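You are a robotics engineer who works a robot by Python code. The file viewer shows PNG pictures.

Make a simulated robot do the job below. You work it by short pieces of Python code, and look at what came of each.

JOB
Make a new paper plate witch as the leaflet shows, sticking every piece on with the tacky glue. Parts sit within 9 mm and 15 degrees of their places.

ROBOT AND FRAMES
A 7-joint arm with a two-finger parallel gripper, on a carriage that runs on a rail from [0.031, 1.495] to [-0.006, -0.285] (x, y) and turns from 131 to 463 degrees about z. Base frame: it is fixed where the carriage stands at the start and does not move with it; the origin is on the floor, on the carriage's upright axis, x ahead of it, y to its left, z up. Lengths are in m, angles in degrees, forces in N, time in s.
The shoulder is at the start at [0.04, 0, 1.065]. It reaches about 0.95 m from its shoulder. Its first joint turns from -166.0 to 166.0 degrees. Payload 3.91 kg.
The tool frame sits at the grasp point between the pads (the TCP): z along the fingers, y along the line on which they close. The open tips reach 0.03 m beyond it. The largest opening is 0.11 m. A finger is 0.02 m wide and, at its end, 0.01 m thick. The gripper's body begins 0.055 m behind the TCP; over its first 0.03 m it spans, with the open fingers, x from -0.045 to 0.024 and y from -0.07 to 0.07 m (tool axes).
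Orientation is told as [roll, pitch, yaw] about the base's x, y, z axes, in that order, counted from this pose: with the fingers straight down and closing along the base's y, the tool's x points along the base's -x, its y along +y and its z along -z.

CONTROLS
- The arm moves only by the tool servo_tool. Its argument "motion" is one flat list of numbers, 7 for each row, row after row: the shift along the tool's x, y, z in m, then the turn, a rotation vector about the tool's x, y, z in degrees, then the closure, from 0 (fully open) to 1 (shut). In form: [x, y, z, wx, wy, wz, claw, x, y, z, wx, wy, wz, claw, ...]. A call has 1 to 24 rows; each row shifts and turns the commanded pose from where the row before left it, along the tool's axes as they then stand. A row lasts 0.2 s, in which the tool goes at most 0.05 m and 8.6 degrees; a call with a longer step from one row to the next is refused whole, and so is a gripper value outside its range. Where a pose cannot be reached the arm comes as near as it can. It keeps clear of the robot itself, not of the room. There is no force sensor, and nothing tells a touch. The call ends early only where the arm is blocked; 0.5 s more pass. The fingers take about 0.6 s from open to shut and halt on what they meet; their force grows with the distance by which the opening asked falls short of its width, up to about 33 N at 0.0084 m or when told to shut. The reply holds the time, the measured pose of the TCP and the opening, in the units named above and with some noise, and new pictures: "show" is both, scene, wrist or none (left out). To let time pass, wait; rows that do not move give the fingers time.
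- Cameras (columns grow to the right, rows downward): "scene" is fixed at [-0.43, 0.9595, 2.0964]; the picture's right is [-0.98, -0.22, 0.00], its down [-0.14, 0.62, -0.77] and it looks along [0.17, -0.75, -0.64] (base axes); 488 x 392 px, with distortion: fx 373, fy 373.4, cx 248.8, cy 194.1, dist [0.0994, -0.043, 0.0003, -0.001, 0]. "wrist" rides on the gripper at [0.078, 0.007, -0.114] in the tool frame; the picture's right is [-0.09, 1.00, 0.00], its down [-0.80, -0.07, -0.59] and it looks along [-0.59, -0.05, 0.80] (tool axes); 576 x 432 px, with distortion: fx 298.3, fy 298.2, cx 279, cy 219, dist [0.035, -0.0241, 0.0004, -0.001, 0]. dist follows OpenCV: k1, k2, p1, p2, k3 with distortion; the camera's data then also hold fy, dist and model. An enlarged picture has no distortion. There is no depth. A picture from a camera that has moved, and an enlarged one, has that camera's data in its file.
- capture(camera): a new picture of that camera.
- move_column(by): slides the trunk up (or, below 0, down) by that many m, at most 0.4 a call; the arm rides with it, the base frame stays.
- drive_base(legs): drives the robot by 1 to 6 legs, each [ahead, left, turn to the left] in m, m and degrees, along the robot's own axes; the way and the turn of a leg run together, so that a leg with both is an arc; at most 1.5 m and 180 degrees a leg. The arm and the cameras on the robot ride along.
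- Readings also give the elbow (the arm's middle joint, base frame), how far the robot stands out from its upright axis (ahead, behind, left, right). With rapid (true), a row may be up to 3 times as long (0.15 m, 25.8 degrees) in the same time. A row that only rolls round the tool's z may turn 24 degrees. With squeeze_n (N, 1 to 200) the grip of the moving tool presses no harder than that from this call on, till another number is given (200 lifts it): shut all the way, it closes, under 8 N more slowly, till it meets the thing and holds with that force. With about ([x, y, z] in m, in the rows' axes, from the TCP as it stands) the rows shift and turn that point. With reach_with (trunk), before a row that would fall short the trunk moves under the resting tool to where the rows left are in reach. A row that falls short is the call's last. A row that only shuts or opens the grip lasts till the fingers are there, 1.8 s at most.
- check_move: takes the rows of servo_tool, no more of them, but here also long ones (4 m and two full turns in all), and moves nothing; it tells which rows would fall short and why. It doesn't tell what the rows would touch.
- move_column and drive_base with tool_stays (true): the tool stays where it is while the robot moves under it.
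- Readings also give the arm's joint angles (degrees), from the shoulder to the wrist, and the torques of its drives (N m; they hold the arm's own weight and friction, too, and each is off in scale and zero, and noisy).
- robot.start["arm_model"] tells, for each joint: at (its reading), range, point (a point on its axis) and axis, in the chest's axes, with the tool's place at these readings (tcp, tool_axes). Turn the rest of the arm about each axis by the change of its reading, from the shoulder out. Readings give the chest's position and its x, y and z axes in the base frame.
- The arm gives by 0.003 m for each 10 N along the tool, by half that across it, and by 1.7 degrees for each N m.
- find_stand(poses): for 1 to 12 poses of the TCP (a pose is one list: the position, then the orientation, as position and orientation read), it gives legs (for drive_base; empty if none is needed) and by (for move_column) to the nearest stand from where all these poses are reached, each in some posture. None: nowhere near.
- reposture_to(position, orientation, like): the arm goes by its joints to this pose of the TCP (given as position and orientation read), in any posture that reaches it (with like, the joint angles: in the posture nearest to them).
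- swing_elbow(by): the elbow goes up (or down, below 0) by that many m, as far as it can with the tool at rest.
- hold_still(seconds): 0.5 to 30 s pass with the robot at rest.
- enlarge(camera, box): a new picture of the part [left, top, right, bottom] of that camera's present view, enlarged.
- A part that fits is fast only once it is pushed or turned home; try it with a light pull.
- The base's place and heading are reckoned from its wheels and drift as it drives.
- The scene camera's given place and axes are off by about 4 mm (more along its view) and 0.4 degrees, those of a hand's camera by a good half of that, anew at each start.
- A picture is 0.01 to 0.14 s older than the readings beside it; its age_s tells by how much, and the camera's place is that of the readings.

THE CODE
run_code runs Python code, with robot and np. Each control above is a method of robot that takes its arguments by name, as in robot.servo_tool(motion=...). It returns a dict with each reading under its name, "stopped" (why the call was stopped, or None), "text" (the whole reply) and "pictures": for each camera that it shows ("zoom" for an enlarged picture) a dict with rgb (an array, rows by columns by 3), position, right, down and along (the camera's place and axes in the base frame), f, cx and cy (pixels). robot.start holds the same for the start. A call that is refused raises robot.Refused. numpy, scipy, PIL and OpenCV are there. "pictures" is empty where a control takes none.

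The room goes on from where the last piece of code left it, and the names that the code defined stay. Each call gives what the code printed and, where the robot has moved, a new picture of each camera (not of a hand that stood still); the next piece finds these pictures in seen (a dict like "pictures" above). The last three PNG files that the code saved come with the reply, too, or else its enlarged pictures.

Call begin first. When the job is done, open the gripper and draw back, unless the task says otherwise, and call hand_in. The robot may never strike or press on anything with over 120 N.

Request:
begin()

```text
The code runs in /workdir/runs/start0.
t: 0.0
position: [0.0936, -0.4232, 1.1093]
orientation: [0.1, 0.0, 0.0]
opening: 0.1101
joint angles: [61.2, 7.8, -23.6, 108.7, 3.5, 64.2, -86.1]
joint torques: [-0.57, -9.76, -0.24, -6.04, -0.03, 0.14, -0.07]
elbow: [0.0647, -0.0844, 1.4386]
trunk travel left (down, up): [-0.51, 0.08]
robot x, y, heading: [-0.002, -0.0002, -0.2]
stands out: [0.209, 0.209, 1.707, 0.497]
chest position: [0.0007, 0.0003, 1.066]
chest axes: [[1.0, 0.0, 0.0], [0.0, 1.0, 0.0], [0.0, 0.0, 1.0]]
at 0 s; pictures: scene, wrist
```

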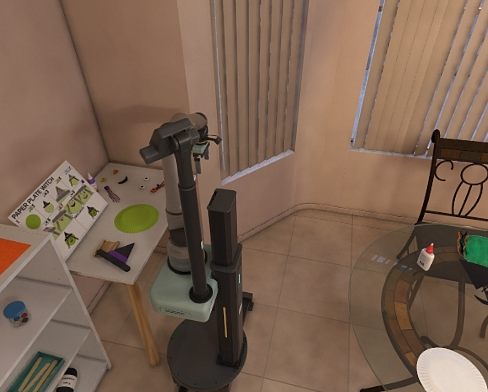

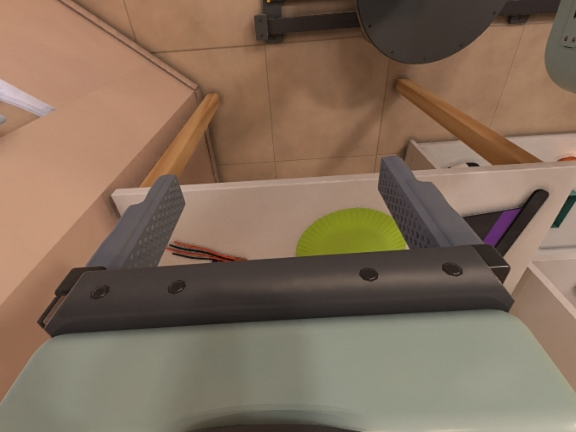

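```python
import json
print(robot.start.keys())
print(robot.start['arm_model'])
print(robot.start['text'])
for k,v in robot.start['pictures'].items():
    print(k,{a:b for a,b in v.items() if a!='rgb'})
r=robot.enlarge(camera='scene',box=[0,150,120,270])
r=robot.enlarge(camera='scene',box=[70,150,190,290])
r=robot.enlarge(camera='scene',box=[350,200,488,392])
```

```text
dict_keys(['stopped', 'text', 't', 'position', 'orientation', 'opening', 'joint angles', 'joint torques', 'elbow', 'trunk travel left (down, up)', 'robot x, y, heading', 'stands out', 'chest position', 'chest axes', 'pictures', 'arm_model'])
{'at': [61.24, 7.83, -23.58, 108.66, 3.47, 64.19, -86.13], 'range': [[-164.0, 164.0], [-84.0, 118.0], [-147.0, 147.0], [2.0, 147.0], [-164.0, 164.0], [-115.0, 115.0], [-172.0, 172.0]], 'point': [[0.04, 0.0, -0.16], [0.04, 0.0, 0.0], [0.0475, -0.0136, 0.1129], [0.0681, -0.0827, 0.3717], [0.0785, -0.2024, 0.3556], [0.0934, -0.4223, 0.249], [0.0934, -0.4223, 0.179]], 'axis': [[0.0, 0.0, -1.0], [0.8767, 0.4811, 0.0], [0.0655, -0.1194, 0.9907], [0.9941, 0.0936, -0.0545], [0.0607, -0.8983, -0.4353], [0.9977, 0.0674, 0.0], [0.0, -0.0001, -1.0]], 'slides': [False, False, False, False, False, False, False], 'tcp': [0.0934, -0.4223, 0.044], 'tool_axes': [[-1.0, 0.0, 0.0], [0.0, 1.0, -0.0001], [0.0, -0.0001, -1.0]]}
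t: 0.0
position: [0.0936, -0.4232, 1.1093]
orientation: [0.1, 0.0, 0.0]
opening: 0.1101
joint angles: [61.2, 7.8, -23.6, 108.7, 3.5, 64.2, -86.1]
joint torques: [-0.57, -9.76, -0.24, -6.04, -0.03, 0.14, -0.07]
elbow: [0.0647, -0.0844, 1.4386]
trunk travel left (down, up): [-0.51, 0.08]
robot x, y, heading: [-0.002, -0.0002, -0.2]
stands out: [0.209, 0.209, 1.707, 0.497]
chest position: [0.0007, 0.0003, 1.066]
chest axes: [[1.0, 0.0, 0.0], [0.0, 1.0, 0.0], [0.0, 0.0, 1.0]]
scene {'position': array([-0.43  ,  0.9595,  2.0964]), 'right': array([-0.9759, -0.2184,  0.    ]), 'down': array([-0.1389,  0.6206, -0.7717]), 'along': array([ 0.1686, -0.7531, -0.636 ]), 'f': 373.0, 'cx': 248.8, 'cy': 194.1, 'fy': 373.4, 'dist': array([ 0.0994, -0.043 ,  0.0003, -0.001 ,  0.    ]), 'model': 'radial', 'age_s': 0.054}
wrist {'position': array([ 0.0159, -0.4157,  1.2224]), 'right': array([0.0879, 0.9961, 0.001 ]), 'down': array([ 0.8023, -0.0714,  0.5926]), 'along': array([ 0.5904, -0.0513, -0.8055]), 'f': 298.3, 'cx': 279.0, 'cy': 219.0, 'fy': 298.2, 'dist': array([ 0.035 , -0.0241,  0.0004, -0.001 ,  0.    ]), 'model': 'radial', 'age_s': 0.055}
at 0 s; pictures: 002_zoom.png, 003_zoom.png, 004_zoom.png
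```

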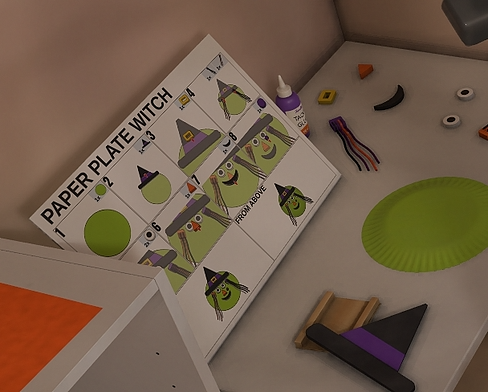

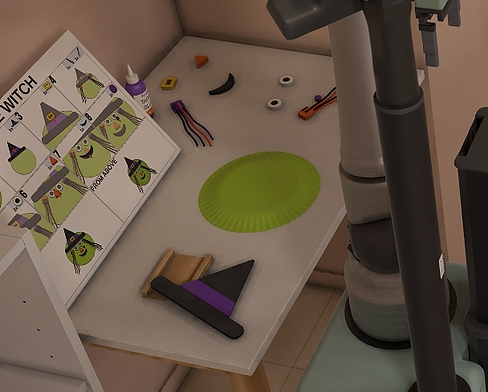

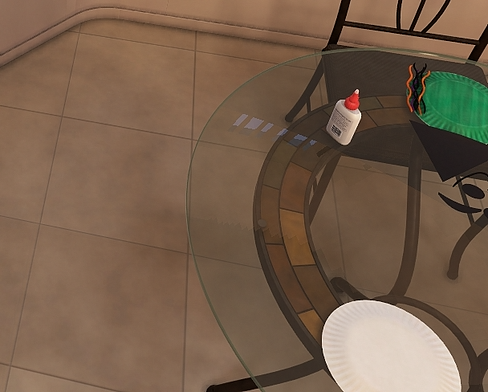

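```python
import cv2
from PIL import Image
from scipy.spatial.transform import Rotation as Rot
np.set_printoptions(precision=4,suppress=True,linewidth=160)
def ray(cam,u,v):
    K=np.array([[cam['f'],0,cam['cx']],[0,cam.get('fy',cam['f']),cam['cy']],[0,0,1.]])
    d=np.array(cam.get('dist',np.zeros(5)),float)
    p=cv2.undistortPoints(np.array([[[u,v]]],float),K,d)[0,0]
    r=p[0]*np.array(cam['right'])+p[1]*np.array(cam['down'])+np.array(cam['along'])
    return np.array(cam['position'],float),r/np.linalg.norm(r)
def onz(cam,u,v,z):
    o,r=ray(cam,u,v); return o+r*(z-o[2])/r[2]
def proj(cam,P):
    P=np.atleast_2d(P)-np.array(cam['position'])
    Q=np.stack([P@cam['right'],P@cam['down'],P@cam['along']],1)
    K=np.array([[cam['f'],0,cam['cx']],[0,cam.get('fy',cam['f']),cam['cy']],[0,0,1.]])
    d=np.array(cam.get('dist',np.zeros(5)),float)
    return cv2.projectPoints(Q,np.zeros(3),np.zeros(3),K,d)[0][:,0]
def tri(obs):
    A=np.zeros((3,3));b=np.zeros(3);rs=[]
    for c,u,v in obs:
        o,r=ray(c,u,v);M=np.eye(3)-np.outer(r,r);A+=M;b+=M@o;rs.append((o,M))
    p=np.linalg.solve(A,b)
    return p,[round(float(np.linalg.norm(M@(p-o))),4) for o,M in rs]
S0=robot.start['pictures']['scene'];W0=robot.start['pictures']['wrist']
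print(tri([(S0,137,218),(W0,355,248)]))
print(tri([(S0,132,285),(W0,576,164)]))
for z in (0.7,0.75):
  for n,p in dict(c1=(132,285),c2=(110,162),plate=(137,218),glue=(91,183),leafTL=(8,217),leafTR=(66,160),leafBR=(108,204),hat=(116,256)).items():
    print(z,n,onz(S0,*p,z))
  print(onz(W0,112,192,z),onz(W0,576,164,z))
```

```text
(array([ 0.4388, -0.2971,  0.7681]), [0.0025, 0.0025])
(array([0.2896, 0.0761, 0.7467]), [0.0022, 0.0022])
0.7 c1 [0.3119 0.0463 0.7   ]
0.7 c2 [ 0.8878 -0.8165  0.7   ]
0.7 plate [ 0.4864 -0.3636  0.7   ]
0.7 glue [ 0.8871 -0.5895  0.7   ]
0.7 leafTL [ 1.1462 -0.2287  0.7   ]
0.7 leafTR [ 1.1677 -0.7741  0.7   ]
0.7 leafBR [ 0.6941 -0.4357  0.7   ]
0.7 hat [ 0.4646 -0.0944  0.7   ]
[ 0.3014 -0.7786  0.7   ] [0.3192 0.1255 0.7   ]
0.75 c1 [0.2854 0.079  0.75  ]
0.75 c2 [ 0.8406 -0.7529  0.75  ]
0.75 plate [ 0.4536 -0.3162  0.75  ]
0.75 glue [ 0.8399 -0.5341  0.75  ]
0.75 leafTL [ 1.0898 -0.1861  0.75  ]
0.75 leafTR [ 1.1105 -0.7121  0.75  ]
0.75 leafBR [ 0.6539 -0.3858  0.75  ]
0.75 hat [ 0.4325 -0.0567  0.75  ]
[ 0.2741 -0.7439  0.75  ] [0.2902 0.0737 0.75  ]
at 0 s; pictures: none, as the robot has not moved
```

```python
R0=np.diag([-1.,1,-1])
def ori2R(o): return Rot.from_euler('xyz',o,degrees=True).as_matrix()@R0
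def R2ori(R): return Rot.from_matrix(R@R0.T).as_euler('xyz',degrees=True)
ST={'last':robot.start,'claw':0.0}
def upd(r):
    if 'position' in r: ST['last']=r
    return r
def pose():
    r=ST['last'];return np.array(r['position'],float),ori2R(r['orientation'])
def rows_to(p0,Ra,p1,Rb,claw,step=0.04,rstep=7.0,nmin=1):
    rv=Rot.from_matrix(Ra.T@Rb).as_rotvec()
    n=int(max(nmin,np.ceil(np.linalg.norm(p1-p0)/step),np.ceil(np.degrees(np.linalg.norm(rv))/rstep)))
    rows=[];R=Ra.copy();dR=Rot.from_rotvec(rv/n).as_matrix()
    for i in range(n):
        rows.append(list(R.T@((p1-p0)/n))+list(np.degrees(rv/n))+[claw]);R=R@dR
    return rows
def brief(r):
    print('t',r.get('t'),'p',r.get('position'),'o',r.get('orientation'),'open',r.get('opening'),'stopped',r.get('stopped'))
def send(rows,show=None,**kw):
    r=None
    for i in range(0,len(rows),24):
        a=dict(motion=[float(x) for row in rows[i:i+24] for x in row],**kw)
        if show and i+24>=len(rows): a['show']=show
        r=upd(robot.servo_tool(**a))
        if r['stopped']: print('STOPPED',r['text']);break
    return r
def goto(p=None,o=None,claw=None,step=0.04,rstep=7.0,show=None,quiet=False,**kw):
    p0,Ra=pose()
    p1=p0 if p is None else np.array(p,float)
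    Rb=Ra if o is None else (np.array(o) if np.ndim(o)==2 else ori2R(o))
    if claw is not None: ST['claw']=claw
    r=send(rows_to(p0,Ra,p1,Rb,ST['claw'],step,rstep),show,**kw)
    if not quiet: brief(r)
    return r
def check(p,o):
    p0,Ra=pose();Rb=(np.array(o) if np.ndim(o)==2 else ori2R(o))
    rows=rows_to(p0,Ra,np.array(p,float),Rb,0,0.1,20)
    r=robot.check_move(motion=[float(x) for row in rows for x in row]);print(r['text']);return r
check([0.36,-0.25,1.15],[0,0,0])
r=goto([0.36,-0.25,1.15],[0,0,0]);print(r['text'])
```

```text
every row is in reach
t 2.3 p [0.3599, -0.2482, 1.1513] o [0.0, 0.1, -0.1] open 0.1101 stopped None
t: 2.3
position: [0.3599, -0.2482, 1.1513]
orientation: [0.0, 0.1, -0.1]
opening: 0.1101
joint angles: [34.9, 2.4, -2.9, 107.5, 0.0, 70.2, -37.8]
joint torques: [0.11, -8.75, 0.09, -6.26, 0.1, 0.1, -0.05]
elbow: [0.0823, -0.0334, 1.4413]
joints allow a turn about the tool's z of: [210.0, -130.0]
trunk travel left (down, up): [-0.51, 0.08]
robot x, y, heading: [-0.002, -0.0002, -0.2]
stands out: [0.415, 0.209, 1.707, 0.497]
chest position: [0.0006, 0.0002, 1.066]
chest axes: [[1.0, 0.0, 0.0002], [0.0, 1.0, 0.0001], [-0.0002, -0.0001, 1.0]]
at 2 s; pictures: scene, wrist
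```

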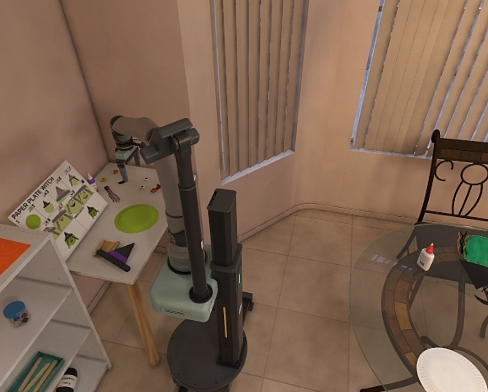

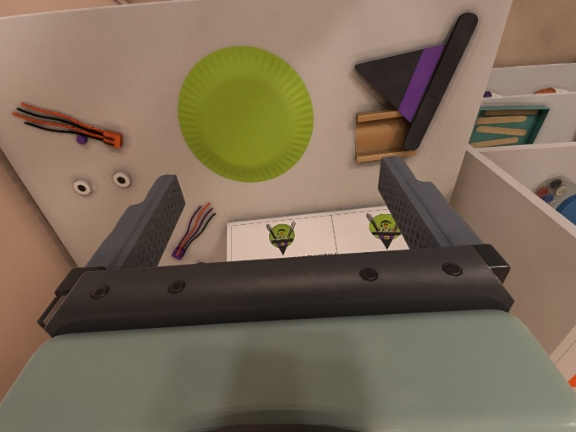

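```python
W1=seen['wrist']
r=goto([0.50,-0.18,1.10],[0,-32,0],show='wrist')
def save(cam,name,rot=False,scale=1):
    im=Image.fromarray(np.asarray(cam['rgb']).astype(np.uint8))
    if rot: im=im.rotate(180)
    if scale!=1: im=im.resize((int(im.width*scale),int(im.height*scale)),Image.LANCZOS)
    im.save(name)
```

```text
t 3.8 p [0.5015, -0.1803, 1.0979] o [0.0, -32.0, 0.2] open 0.1101 stopped None
at 4 s; pictures: scene, wrist
```

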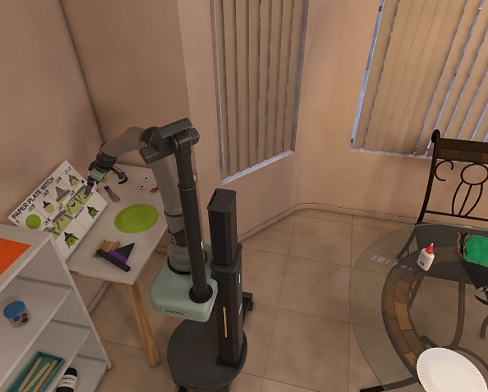

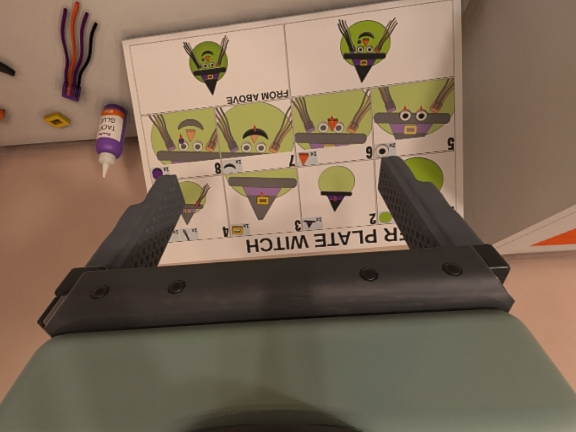

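```python
W2=seen['wrist']
r=goto([0.53,-0.18,1.08],[0,-42,0],show='wrist')
W3=r['pictures']['wrist']
def zoom(box,name=None,rot=False,cam='wrist',scale=1):
    z=robot.enlarge(camera=cam,box=[int(b) for b in box])['pictures']['zoom']
    if name: save(z,name,rot,scale)
    return z
z=zoom([120,0,480,270],'a.png',True,scale=2)
print({a:b for a,b in z.items() if a!='rgb'},z['rgb'].shape)
```

```text
t 4.8 p [0.5302, -0.1791, 1.0806] o [0.0, -42.2, -0.1] open 0.1101 stopped None
{'position': array([ 0.3957, -0.1727,  1.1125]), 'right': array([0.0662, 0.996 , 0.0595]), 'down': array([ 0.1978, -0.0715,  0.9776]), 'along': array([ 0.978 , -0.0529, -0.2017]), 'f': 481.5, 'cx': 254.0, 'cy': 351.7, 'age_s': 0.042} (435, 576, 3)
at 5 s; pictures: scene, wrist, a.png
```

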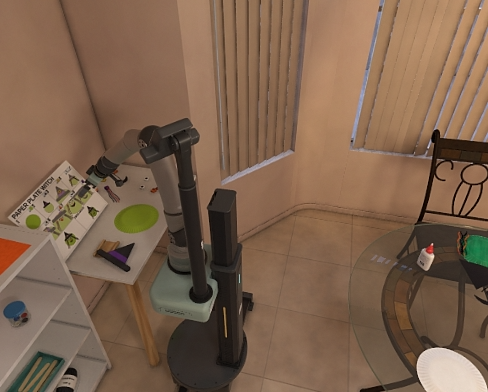

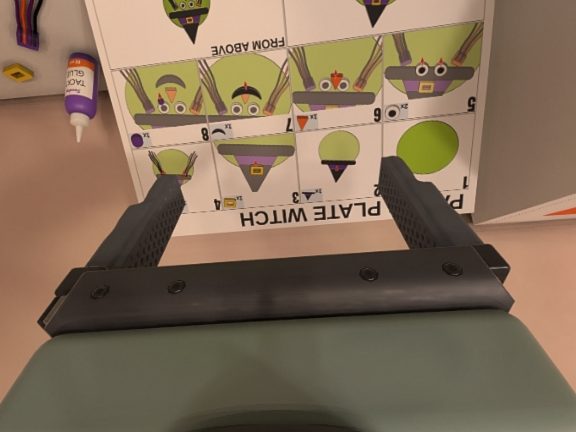

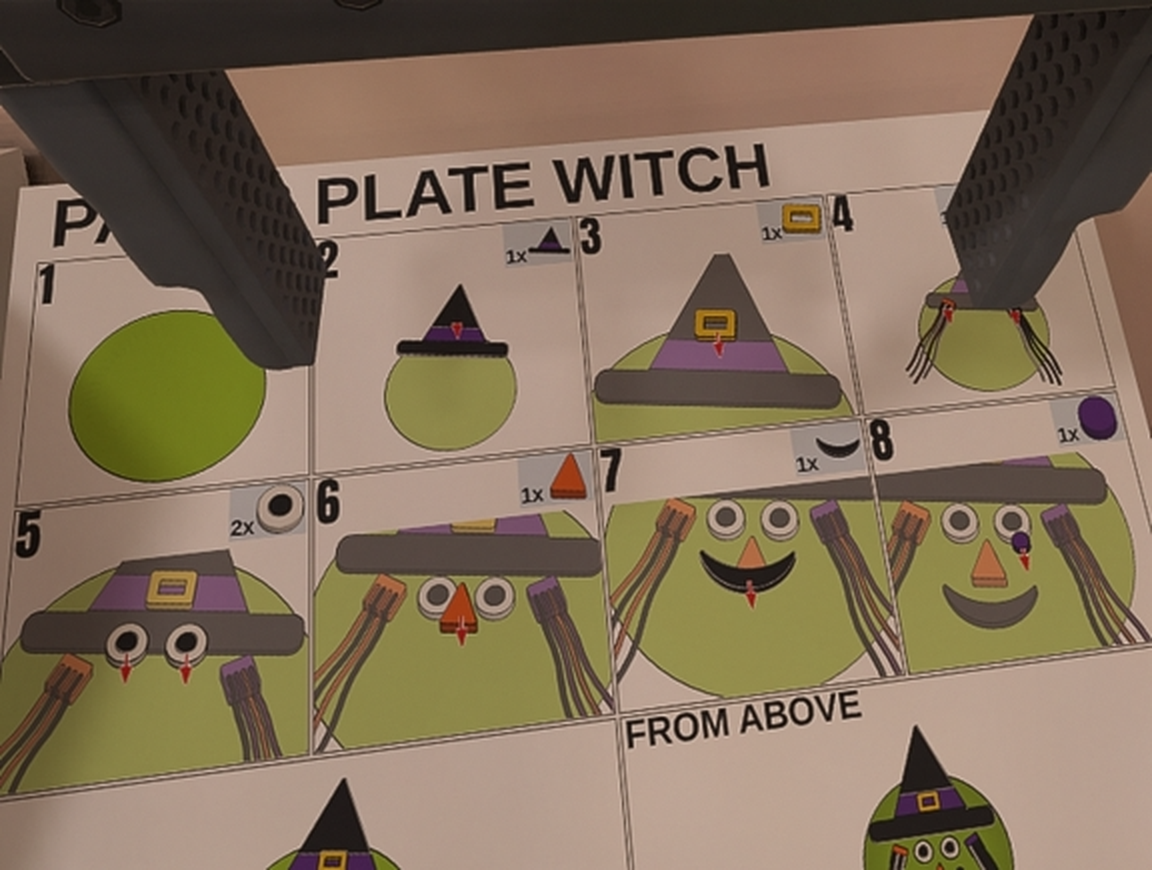

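```python
print(tri([(W1,227,222),(W2,122,39),(S0,108,204)]))
print(tri([(W3,172,236),(S0,66,160)]))
print(tri([(W3,474,221),(S0,8,217)]))
print(tri([(W1,284,254),(W2,212,93),(W3,194,43)]))
print(tri([(W1,386,248),(W2,364,82),(W3,373,33)]))
print(tri([(W2,335,211),(W3,336,181)]))
r=goto([0.53,-0.18,1.04],[0,-55,0],show='wrist')
W4=r['pictures']['wrist']
z=zoom([80,0,500,230],'a.png',True,scale=2)
```

```text
(array([ 0.658 , -0.391 ,  0.7498]), [0.0037, 0.0066, 0.0039])
(array([ 0.7641, -0.3329,  1.0509]), [0.0036, 0.0036])
(array([0.7711, 0.0523, 1.0452]), [0.0112, 0.0112])
(array([ 0.6573, -0.2646,  0.8656]), [0.002, 0.0007, 0.0019])
(array([ 0.6108, -0.0983,  0.9167]), [0.0046, 0.0037, 0.0021])
(array([ 0.7613, -0.117 ,  0.9933]), [0.0003, 0.0003])
t 5.8 p [0.529, -0.1811, 1.0407] o [0.0, -54.8, -0.2] open 0.1101 stopped None
at 6 s; pictures: scene, wrist, a.png
```

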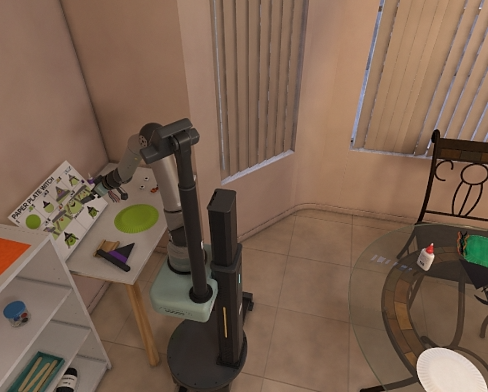

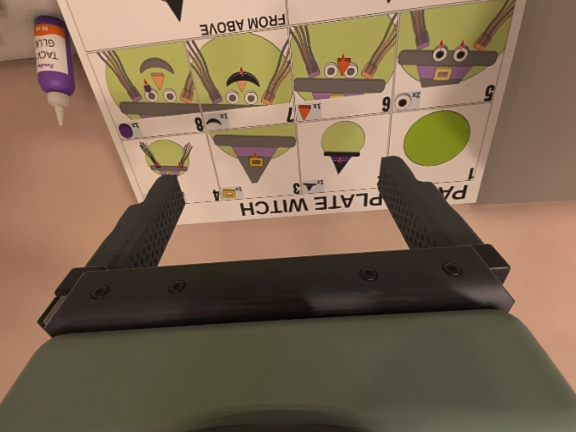

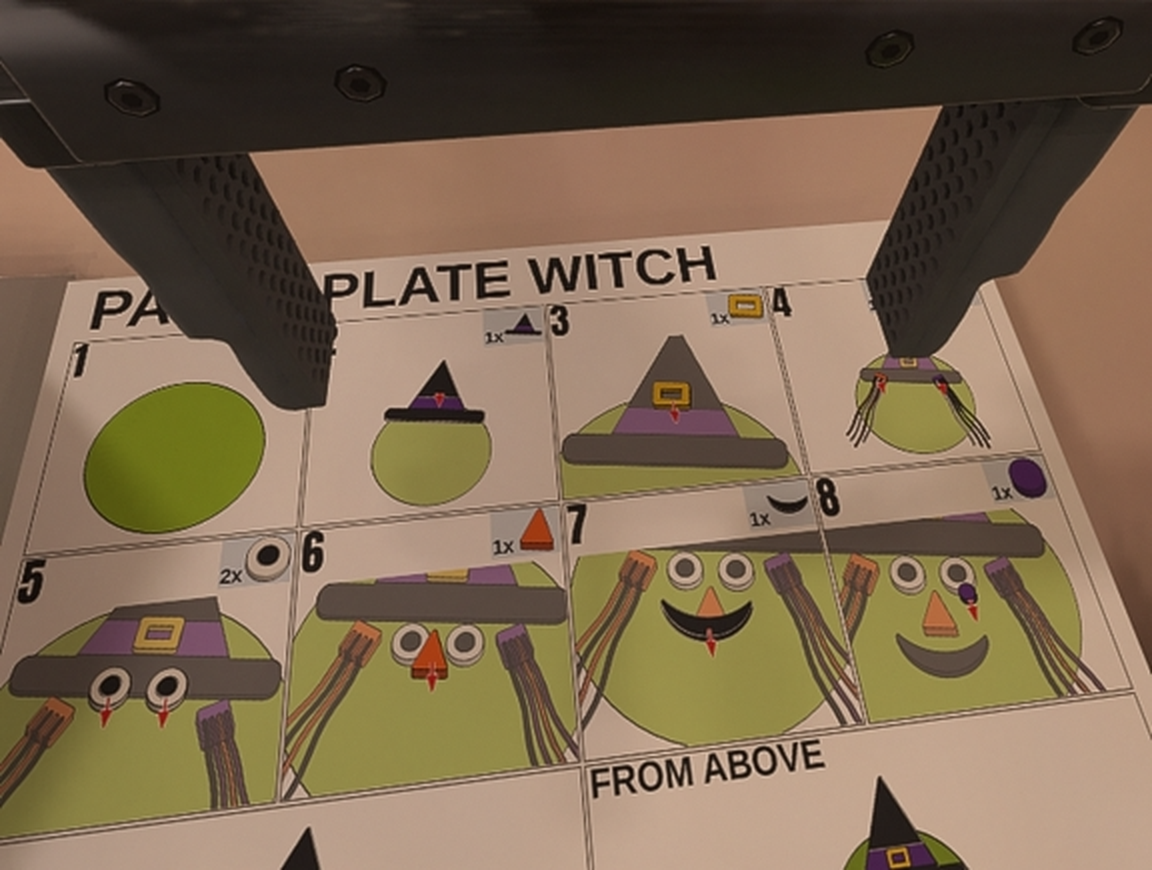

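```python
r=goto([0.55,-0.28,1.04],[0,-55,0],show='wrist')
W5=r['pictures']['wrist']
z=zoom([190,110,330,215],'a.png',True,scale=2)
r=goto([0.54,-0.26,0.95],[0,-40,0],show='wrist')
W6=r['pictures']['wrist']
z=zoom([120,0,480,270],'b.png',True,scale=2)
```

```text
t 7.0 p [0.5479, -0.2819, 1.0395] o [0.3, -55.2, 0.2] open 0.1101 stopped None
t 8.2 p [0.5394, -0.2626, 0.951] o [-0.8, -39.7, -0.1] open 0.1101 stopped None
at 8 s; pictures: scene, wrist, a.png, b.png
```

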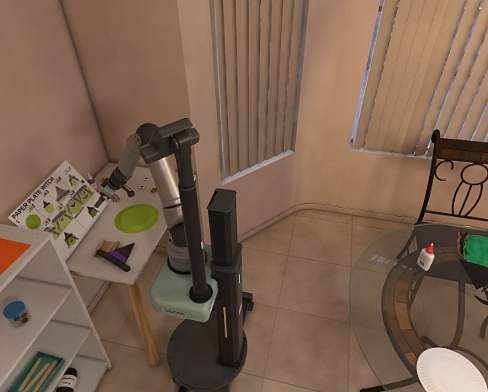

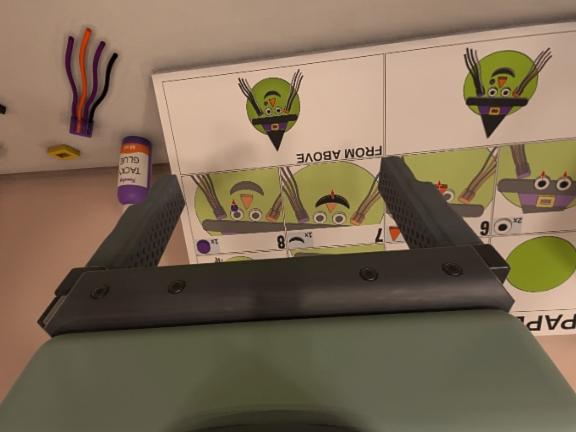

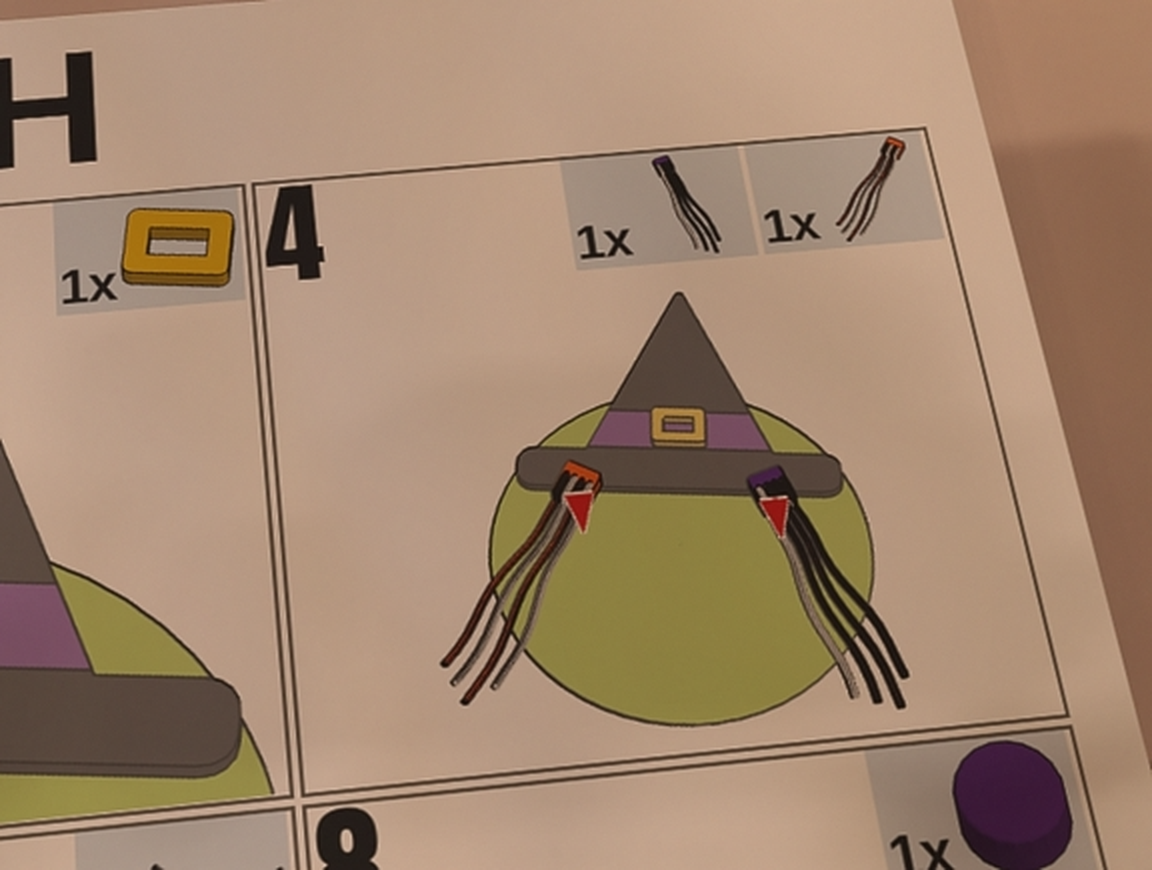

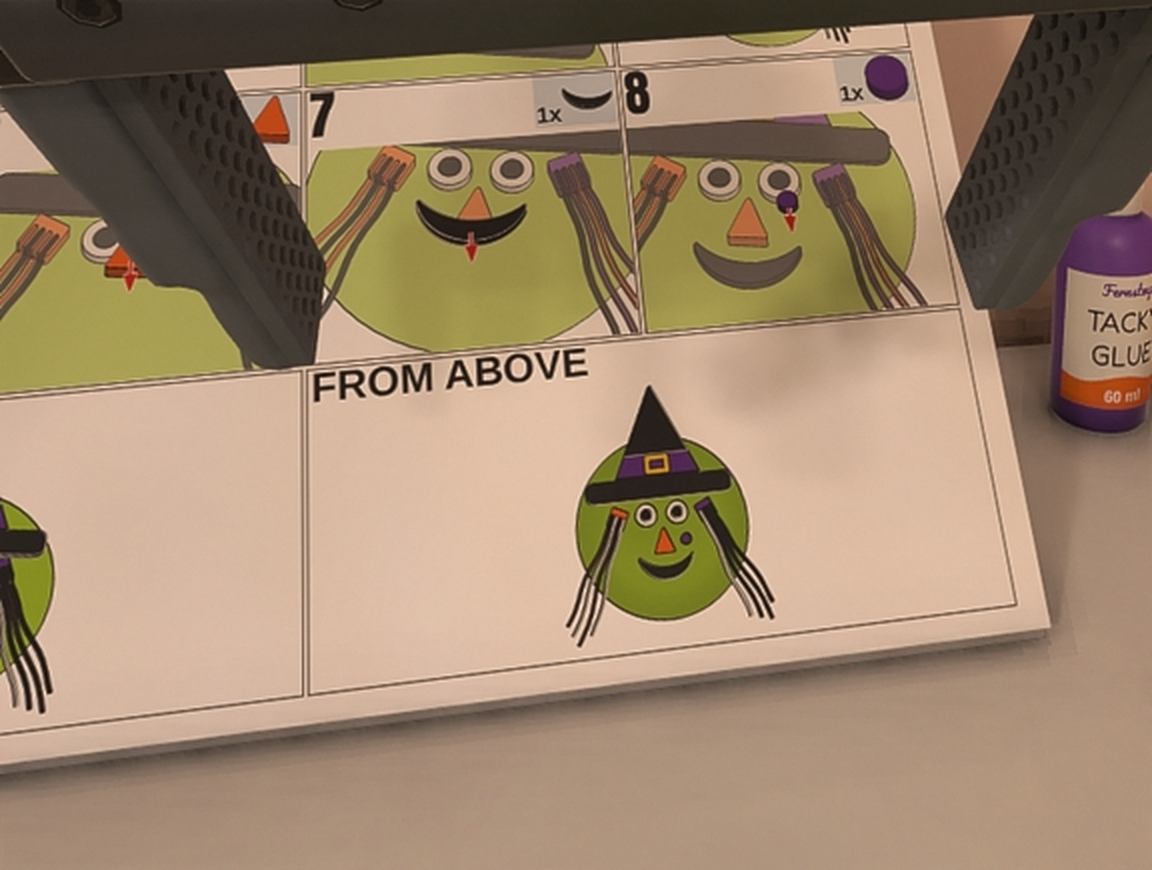

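```python
ZA=zoom([210,60,338,156],'a.png',True,scale=2)
ZP=zoom([150,20,400,200])
ZB=zoom([430,35,570,145],'b.png',True,scale=2)
save(ZP,'c.png',False,2)
```

```text
at 8 s; pictures: a.png, b.png, c.png
```

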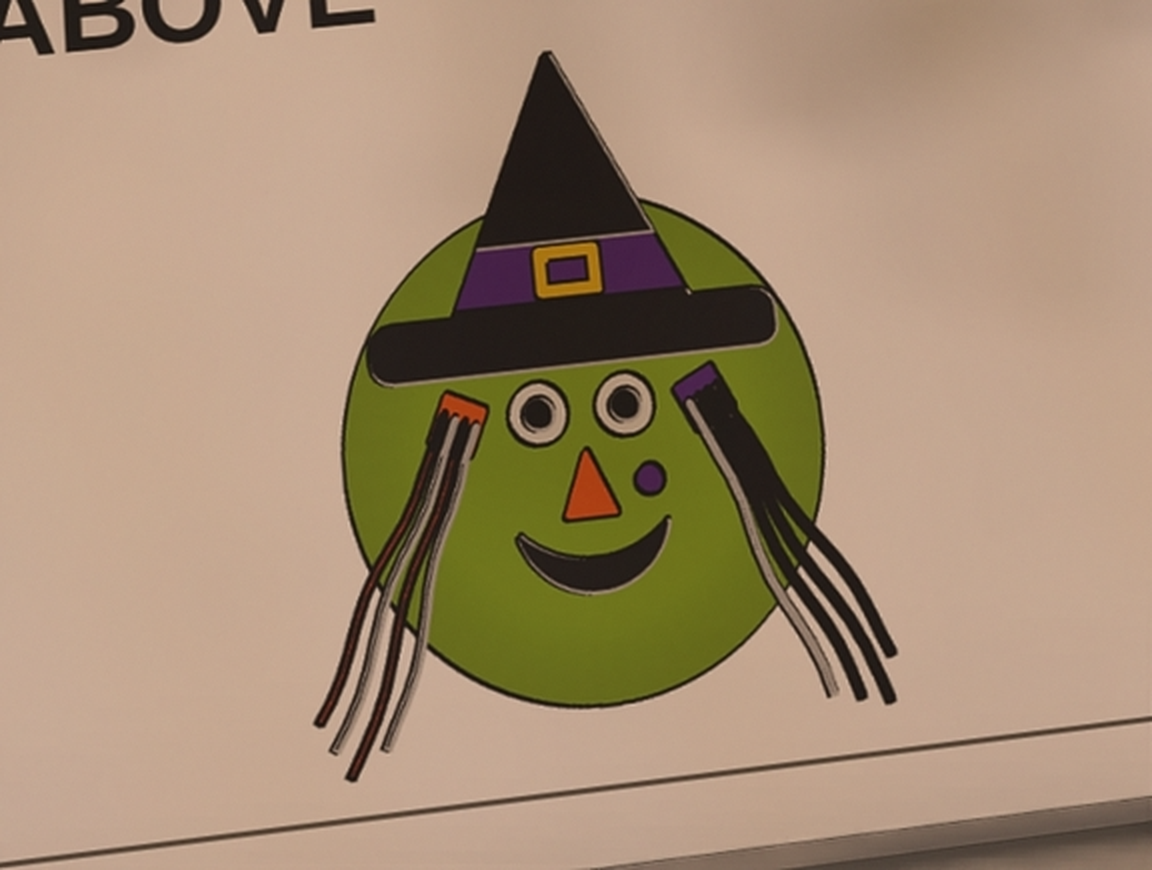

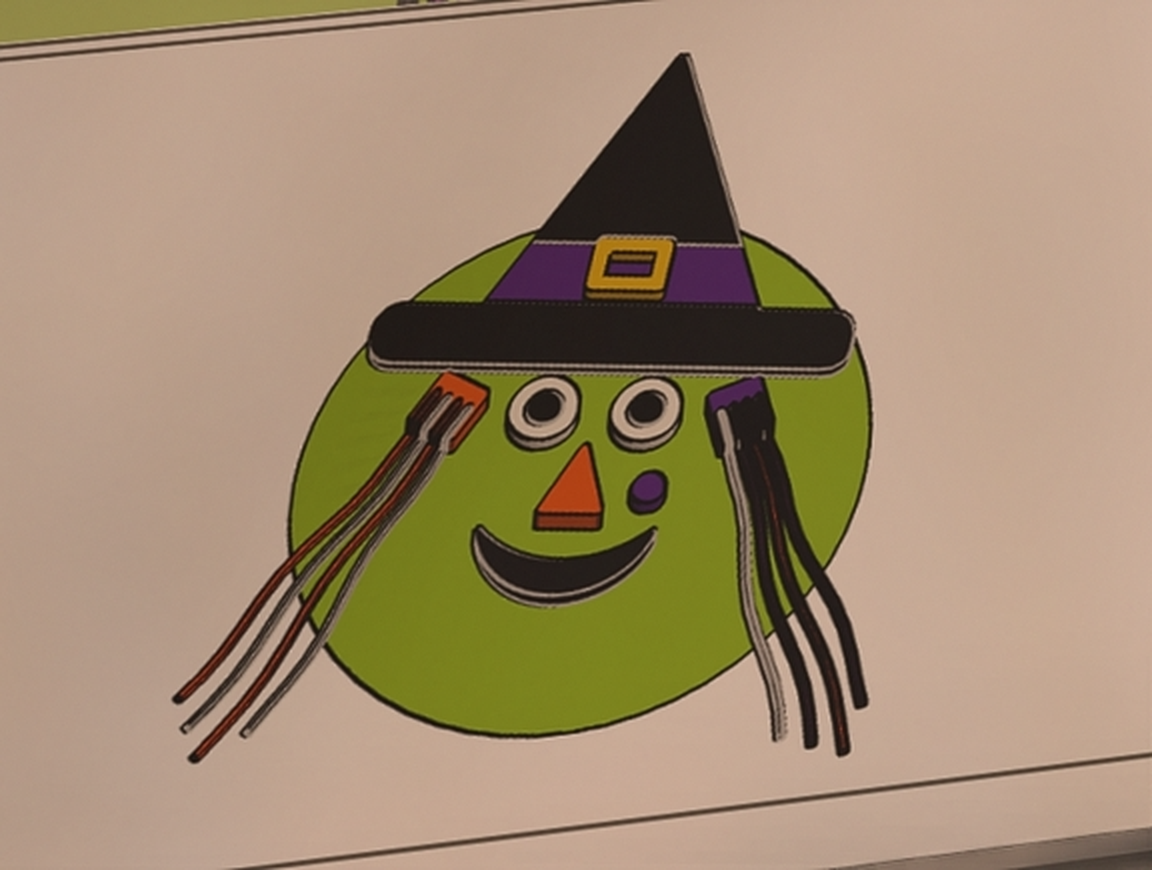

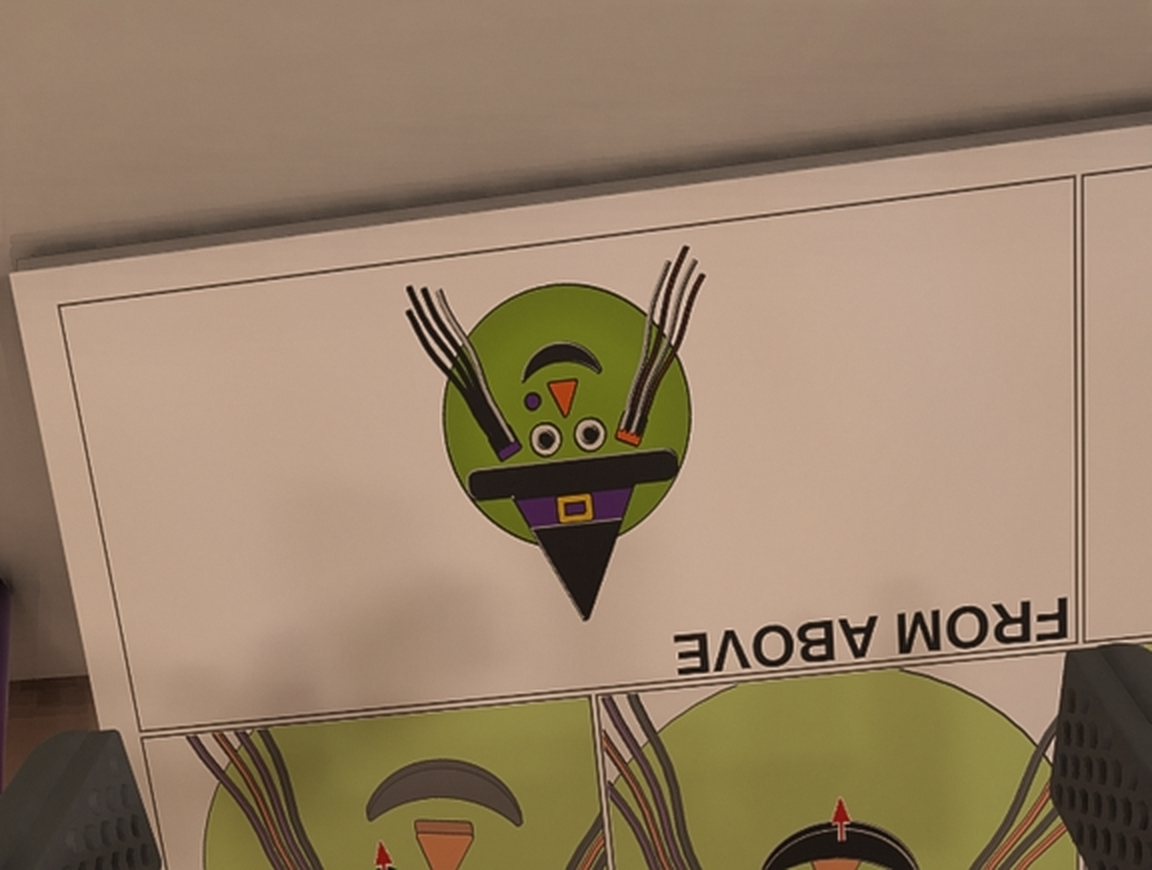

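```python
c={k:ray(ZP,(u-0.5)/2,(v-0.5)/2)[1] for k,(u,v) in dict(BR=(60,306),BL=(1075,177),TL=(1077,642),TR=(141,731)).items()}
def nz(v): return v/np.linalg.norm(v)
ex=nz(np.cross(np.cross(c['BR'],c['BL']),np.cross(c['TR'],c['TL'])));ey=nz(np.cross(np.cross(c['BR'],c['TR']),np.cross(c['BL'],c['TL'])))
if ex[1]>0: ex=-ex
if ey[2]<0: ey=-ey
print(ex,ey,ex@ey)
n=nz(np.cross(ex,ey));o=np.array(ZP['position'])
rBR=ray(ZP,10/2,274/2)[1];P0=o+rBR*(0.755-o[2])/rBR[2];print(P0)
def onplane(cam,u,v,P0=P0,n=n):
    o,r=ray(cam,u,v);return o+r*((P0-o)@n)/(r@n)
for k,r_ in c.items(): print(k,o+r_*((P0-o)@n)/(r_@n))
def rectify(cam,C,ex,ey,w,h,res):
    us=(np.arange(int(w/res))-int(w/res)/2+.5)*res;vs=-(np.arange(int(h/res))-int(h/res)/2+.5)*res
    U,V=np.meshgrid(us,vs);P=C+U[...,None]*ex+V[...,None]*ey
    uv=proj(cam,P.reshape(-1,3)).reshape(U.shape+(2,)).astype(np.float32)
    return cv2.remap(np.asarray(cam['rgb']).astype(np.uint8),uv[...,0],uv[...,1],cv2.INTER_CUBIC)
H,Wd=ZA['rgb'].shape[:2]
C=onplane(ZA,Wd-1-583/2,H-1-452/2)
im=rectify(ZA,C,ex,ey,0.1,0.12,0.0001);Image.fromarray(im).save('a.png');LEAF=im
```

```text
[ 0.0363 -0.9993  0.0043] [0.4966 0.0211 0.8677] 0.0007596994945190234
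[ 0.6716 -0.3975  0.755 ]
BR [ 0.6752 -0.3871  0.7618]
BL [ 0.6668 -0.1576  0.7608]
TL [ 0.716  -0.1555  0.8467]
TR [ 0.7243 -0.385   0.8477]
at 8 s; pictures: a.png
```

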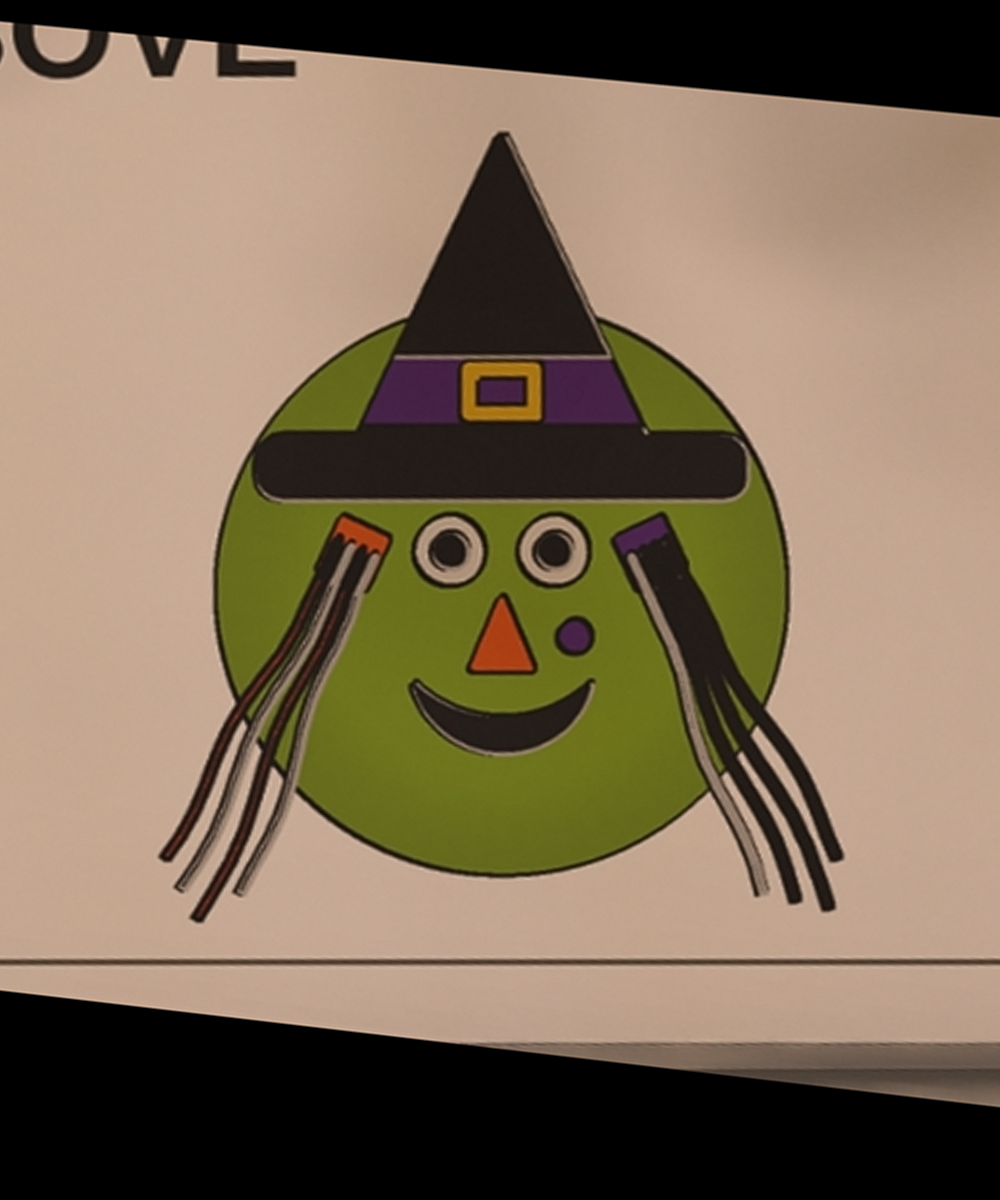

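```python
r=goto([0.45,-0.15,1.05],[0,0,0])
r=upd(robot.drive_base(legs=[[0,-0.26,0]]));print(r['text'])
```

```text
t 9.9 p [0.4505, -0.1486, 1.0502] o [0.2, -0.4, 0.5] open 0.1101 stopped None
t: 11.9
position: [0.4439, -0.4075, 1.0488]
orientation: [0.4, -0.3, 0.2]
opening: 0.1101
joint angles: [-0.5, 13.4, -23.4, 112.4, 7.1, 55.4, -26.9]
joint torques: [-0.82, -10.72, -1.15, -5.71, -0.03, 0.12, 0.0]
elbow: [0.1567, -0.2733, 1.4274]
trunk travel left (down, up): [-0.511, 0.079]
robot x, y, heading: [-0.0047, -0.257, 0.0]
stands out: [0.506, 0.209, 1.965, 0.239]
chest position: [-0.0055, -0.2585, 1.0649]
chest axes: [[1.0, -0.0031, -0.0001], [0.0031, 1.0, 0.0001], [0.0001, -0.0001, 1.0]]
at 12 s; pictures: scene, wrist
```

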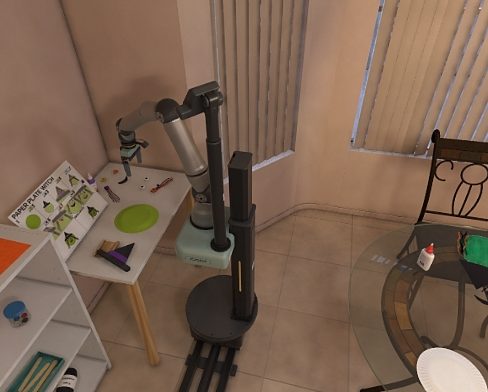

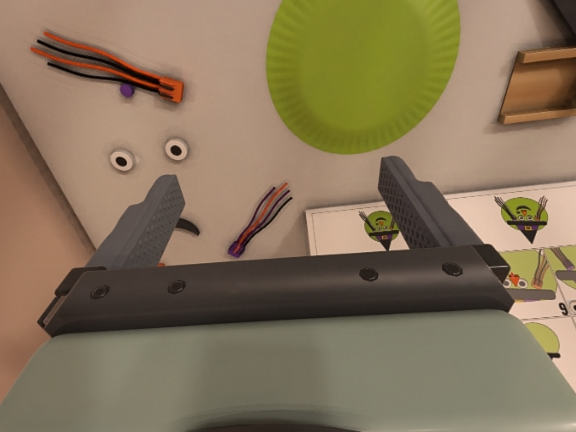

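```python
V=[seen['wrist']]
z=zoom([85,155,185,230],'a.png',False,'scene',2)
z=zoom([85,220,165,285],'b.png',False,'scene',2)
r=goto([0.55,-0.55,1.0],[0,-12,0],show='wrist');V.append(r['pictures']['wrist'])
z=zoom([120,0,420,225],'c.png',True,scale=2)
```

```text
t 14.0 p [0.5506, -0.5465, 1.0009] o [0.3, -12.2, 0.3] open 0.1101 stopped None
at 14 s; pictures: scene, wrist, a.png, b.png, c.png
```

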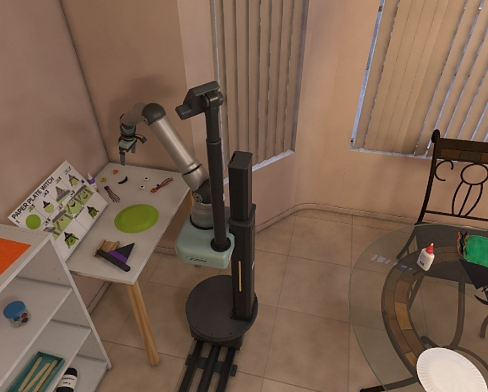

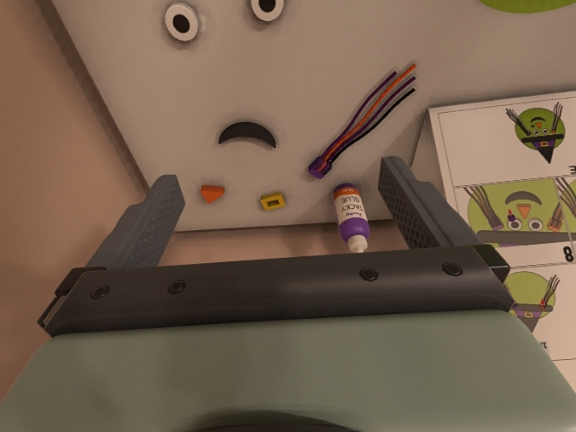

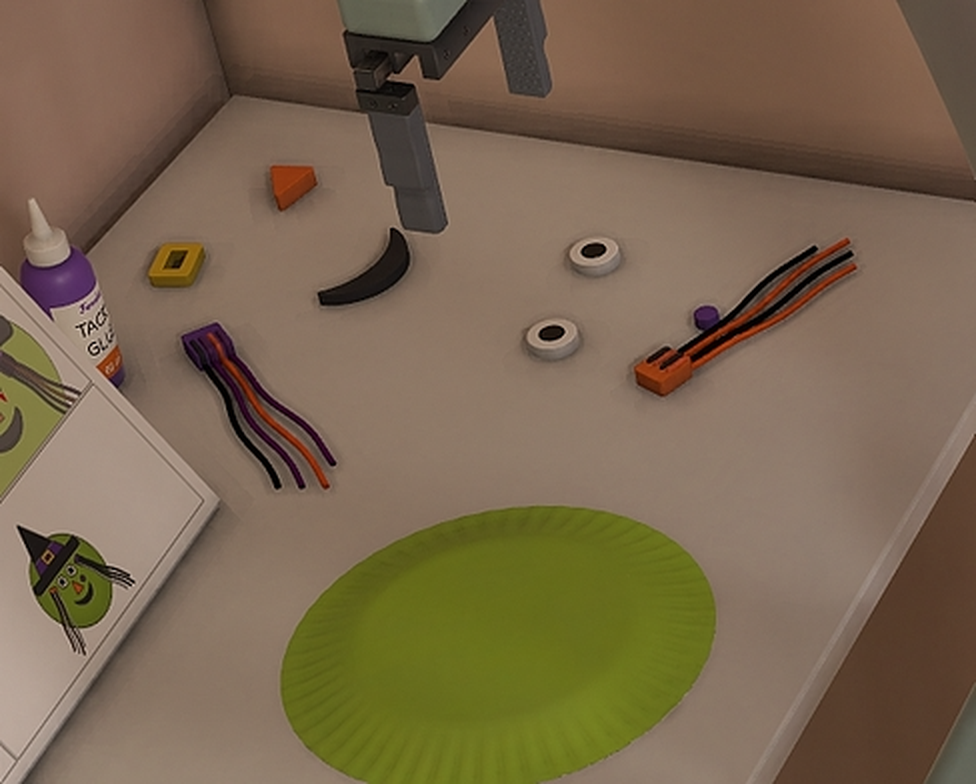

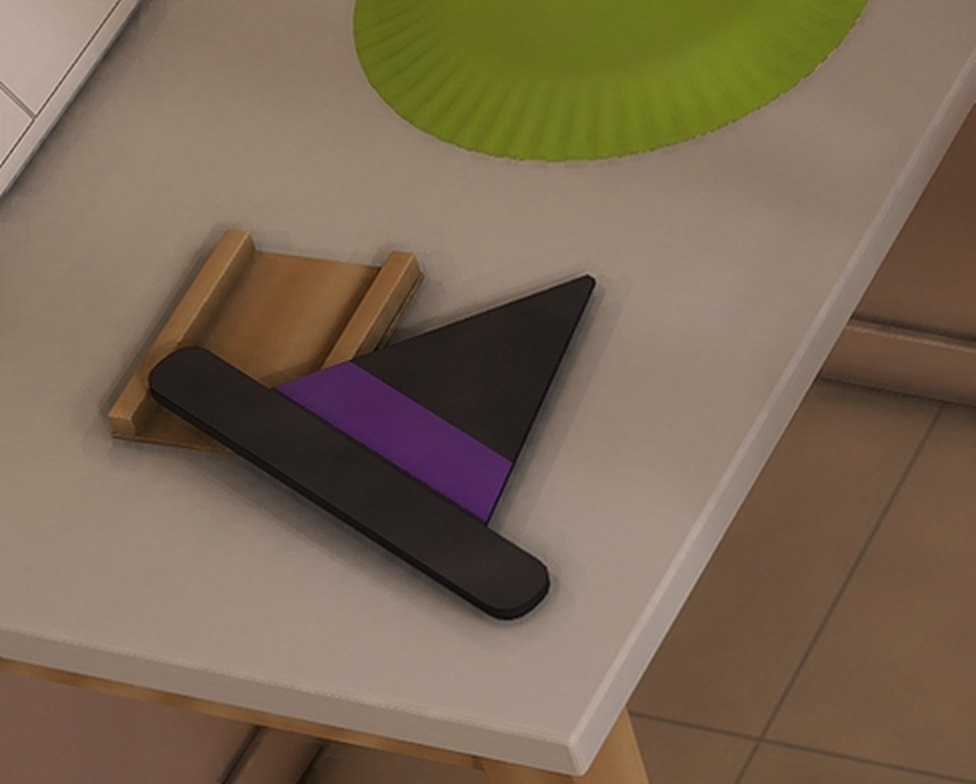

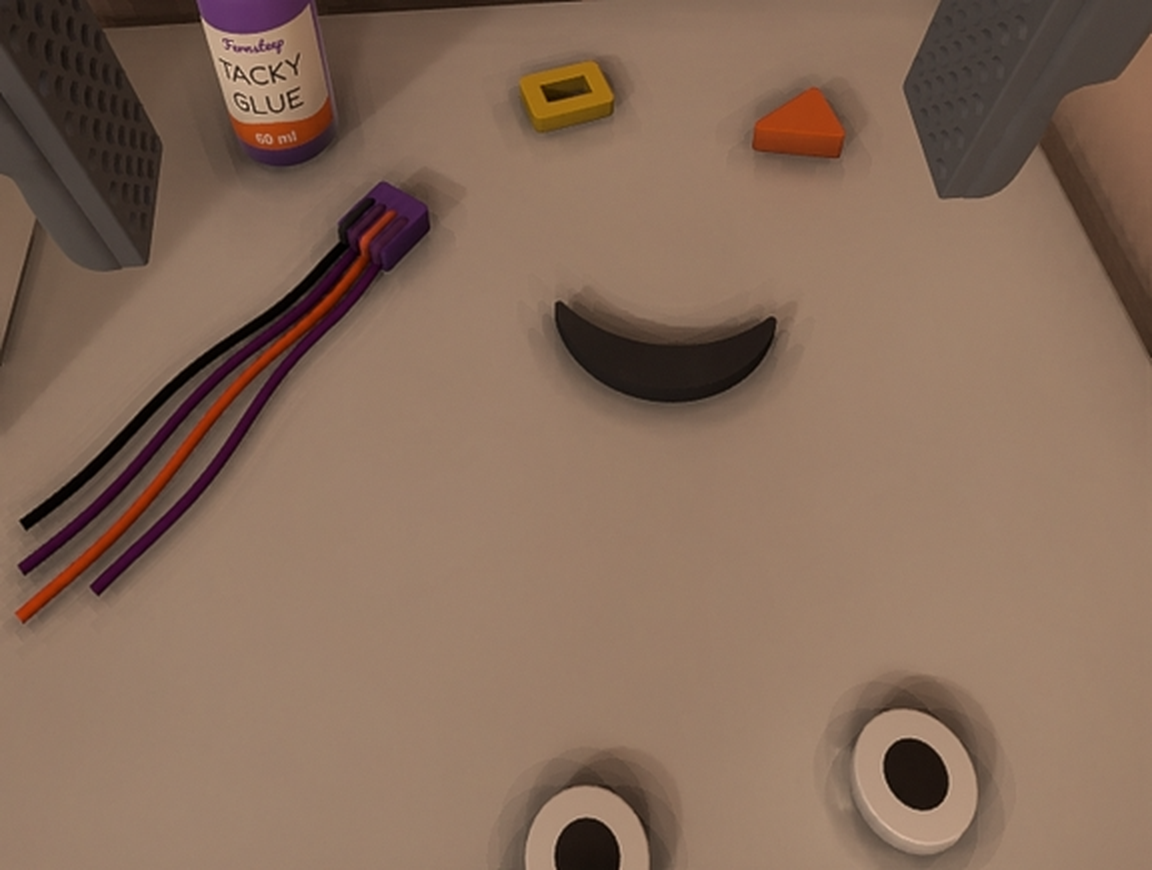

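```python
r=goto([0.42,-0.50,0.95],[0,0,0],show='wrist');V.append(r['pictures']['wrist']);save(V[-1],'a.png',True,2)
r=goto([0.40,-0.31,0.98],[0,0,0],show='wrist');V.append(r['pictures']['wrist']);save(V[-1],'b.png',True,2)
r=goto([0.40,-0.08,0.98],[0,0,0],show='wrist');V.append(r['pictures']['wrist']);save(V[-1],'c.png',True,2)
```

```text
t 15.3 p [0.4218, -0.5006, 0.9508] o [-0.2, 0.2, -0.2] open 0.1101 stopped None
t 16.8 p [0.4011, -0.3108, 0.9787] o [-0.3, 0.3, -0.2] open 0.1101 stopped None
t 19.0 p [0.3968, -0.0792, 0.9802] o [0.3, -0.2, 0.3] open 0.1101 stopped None
at 19 s; pictures: scene, wrist, a.png, b.png, c.png
```

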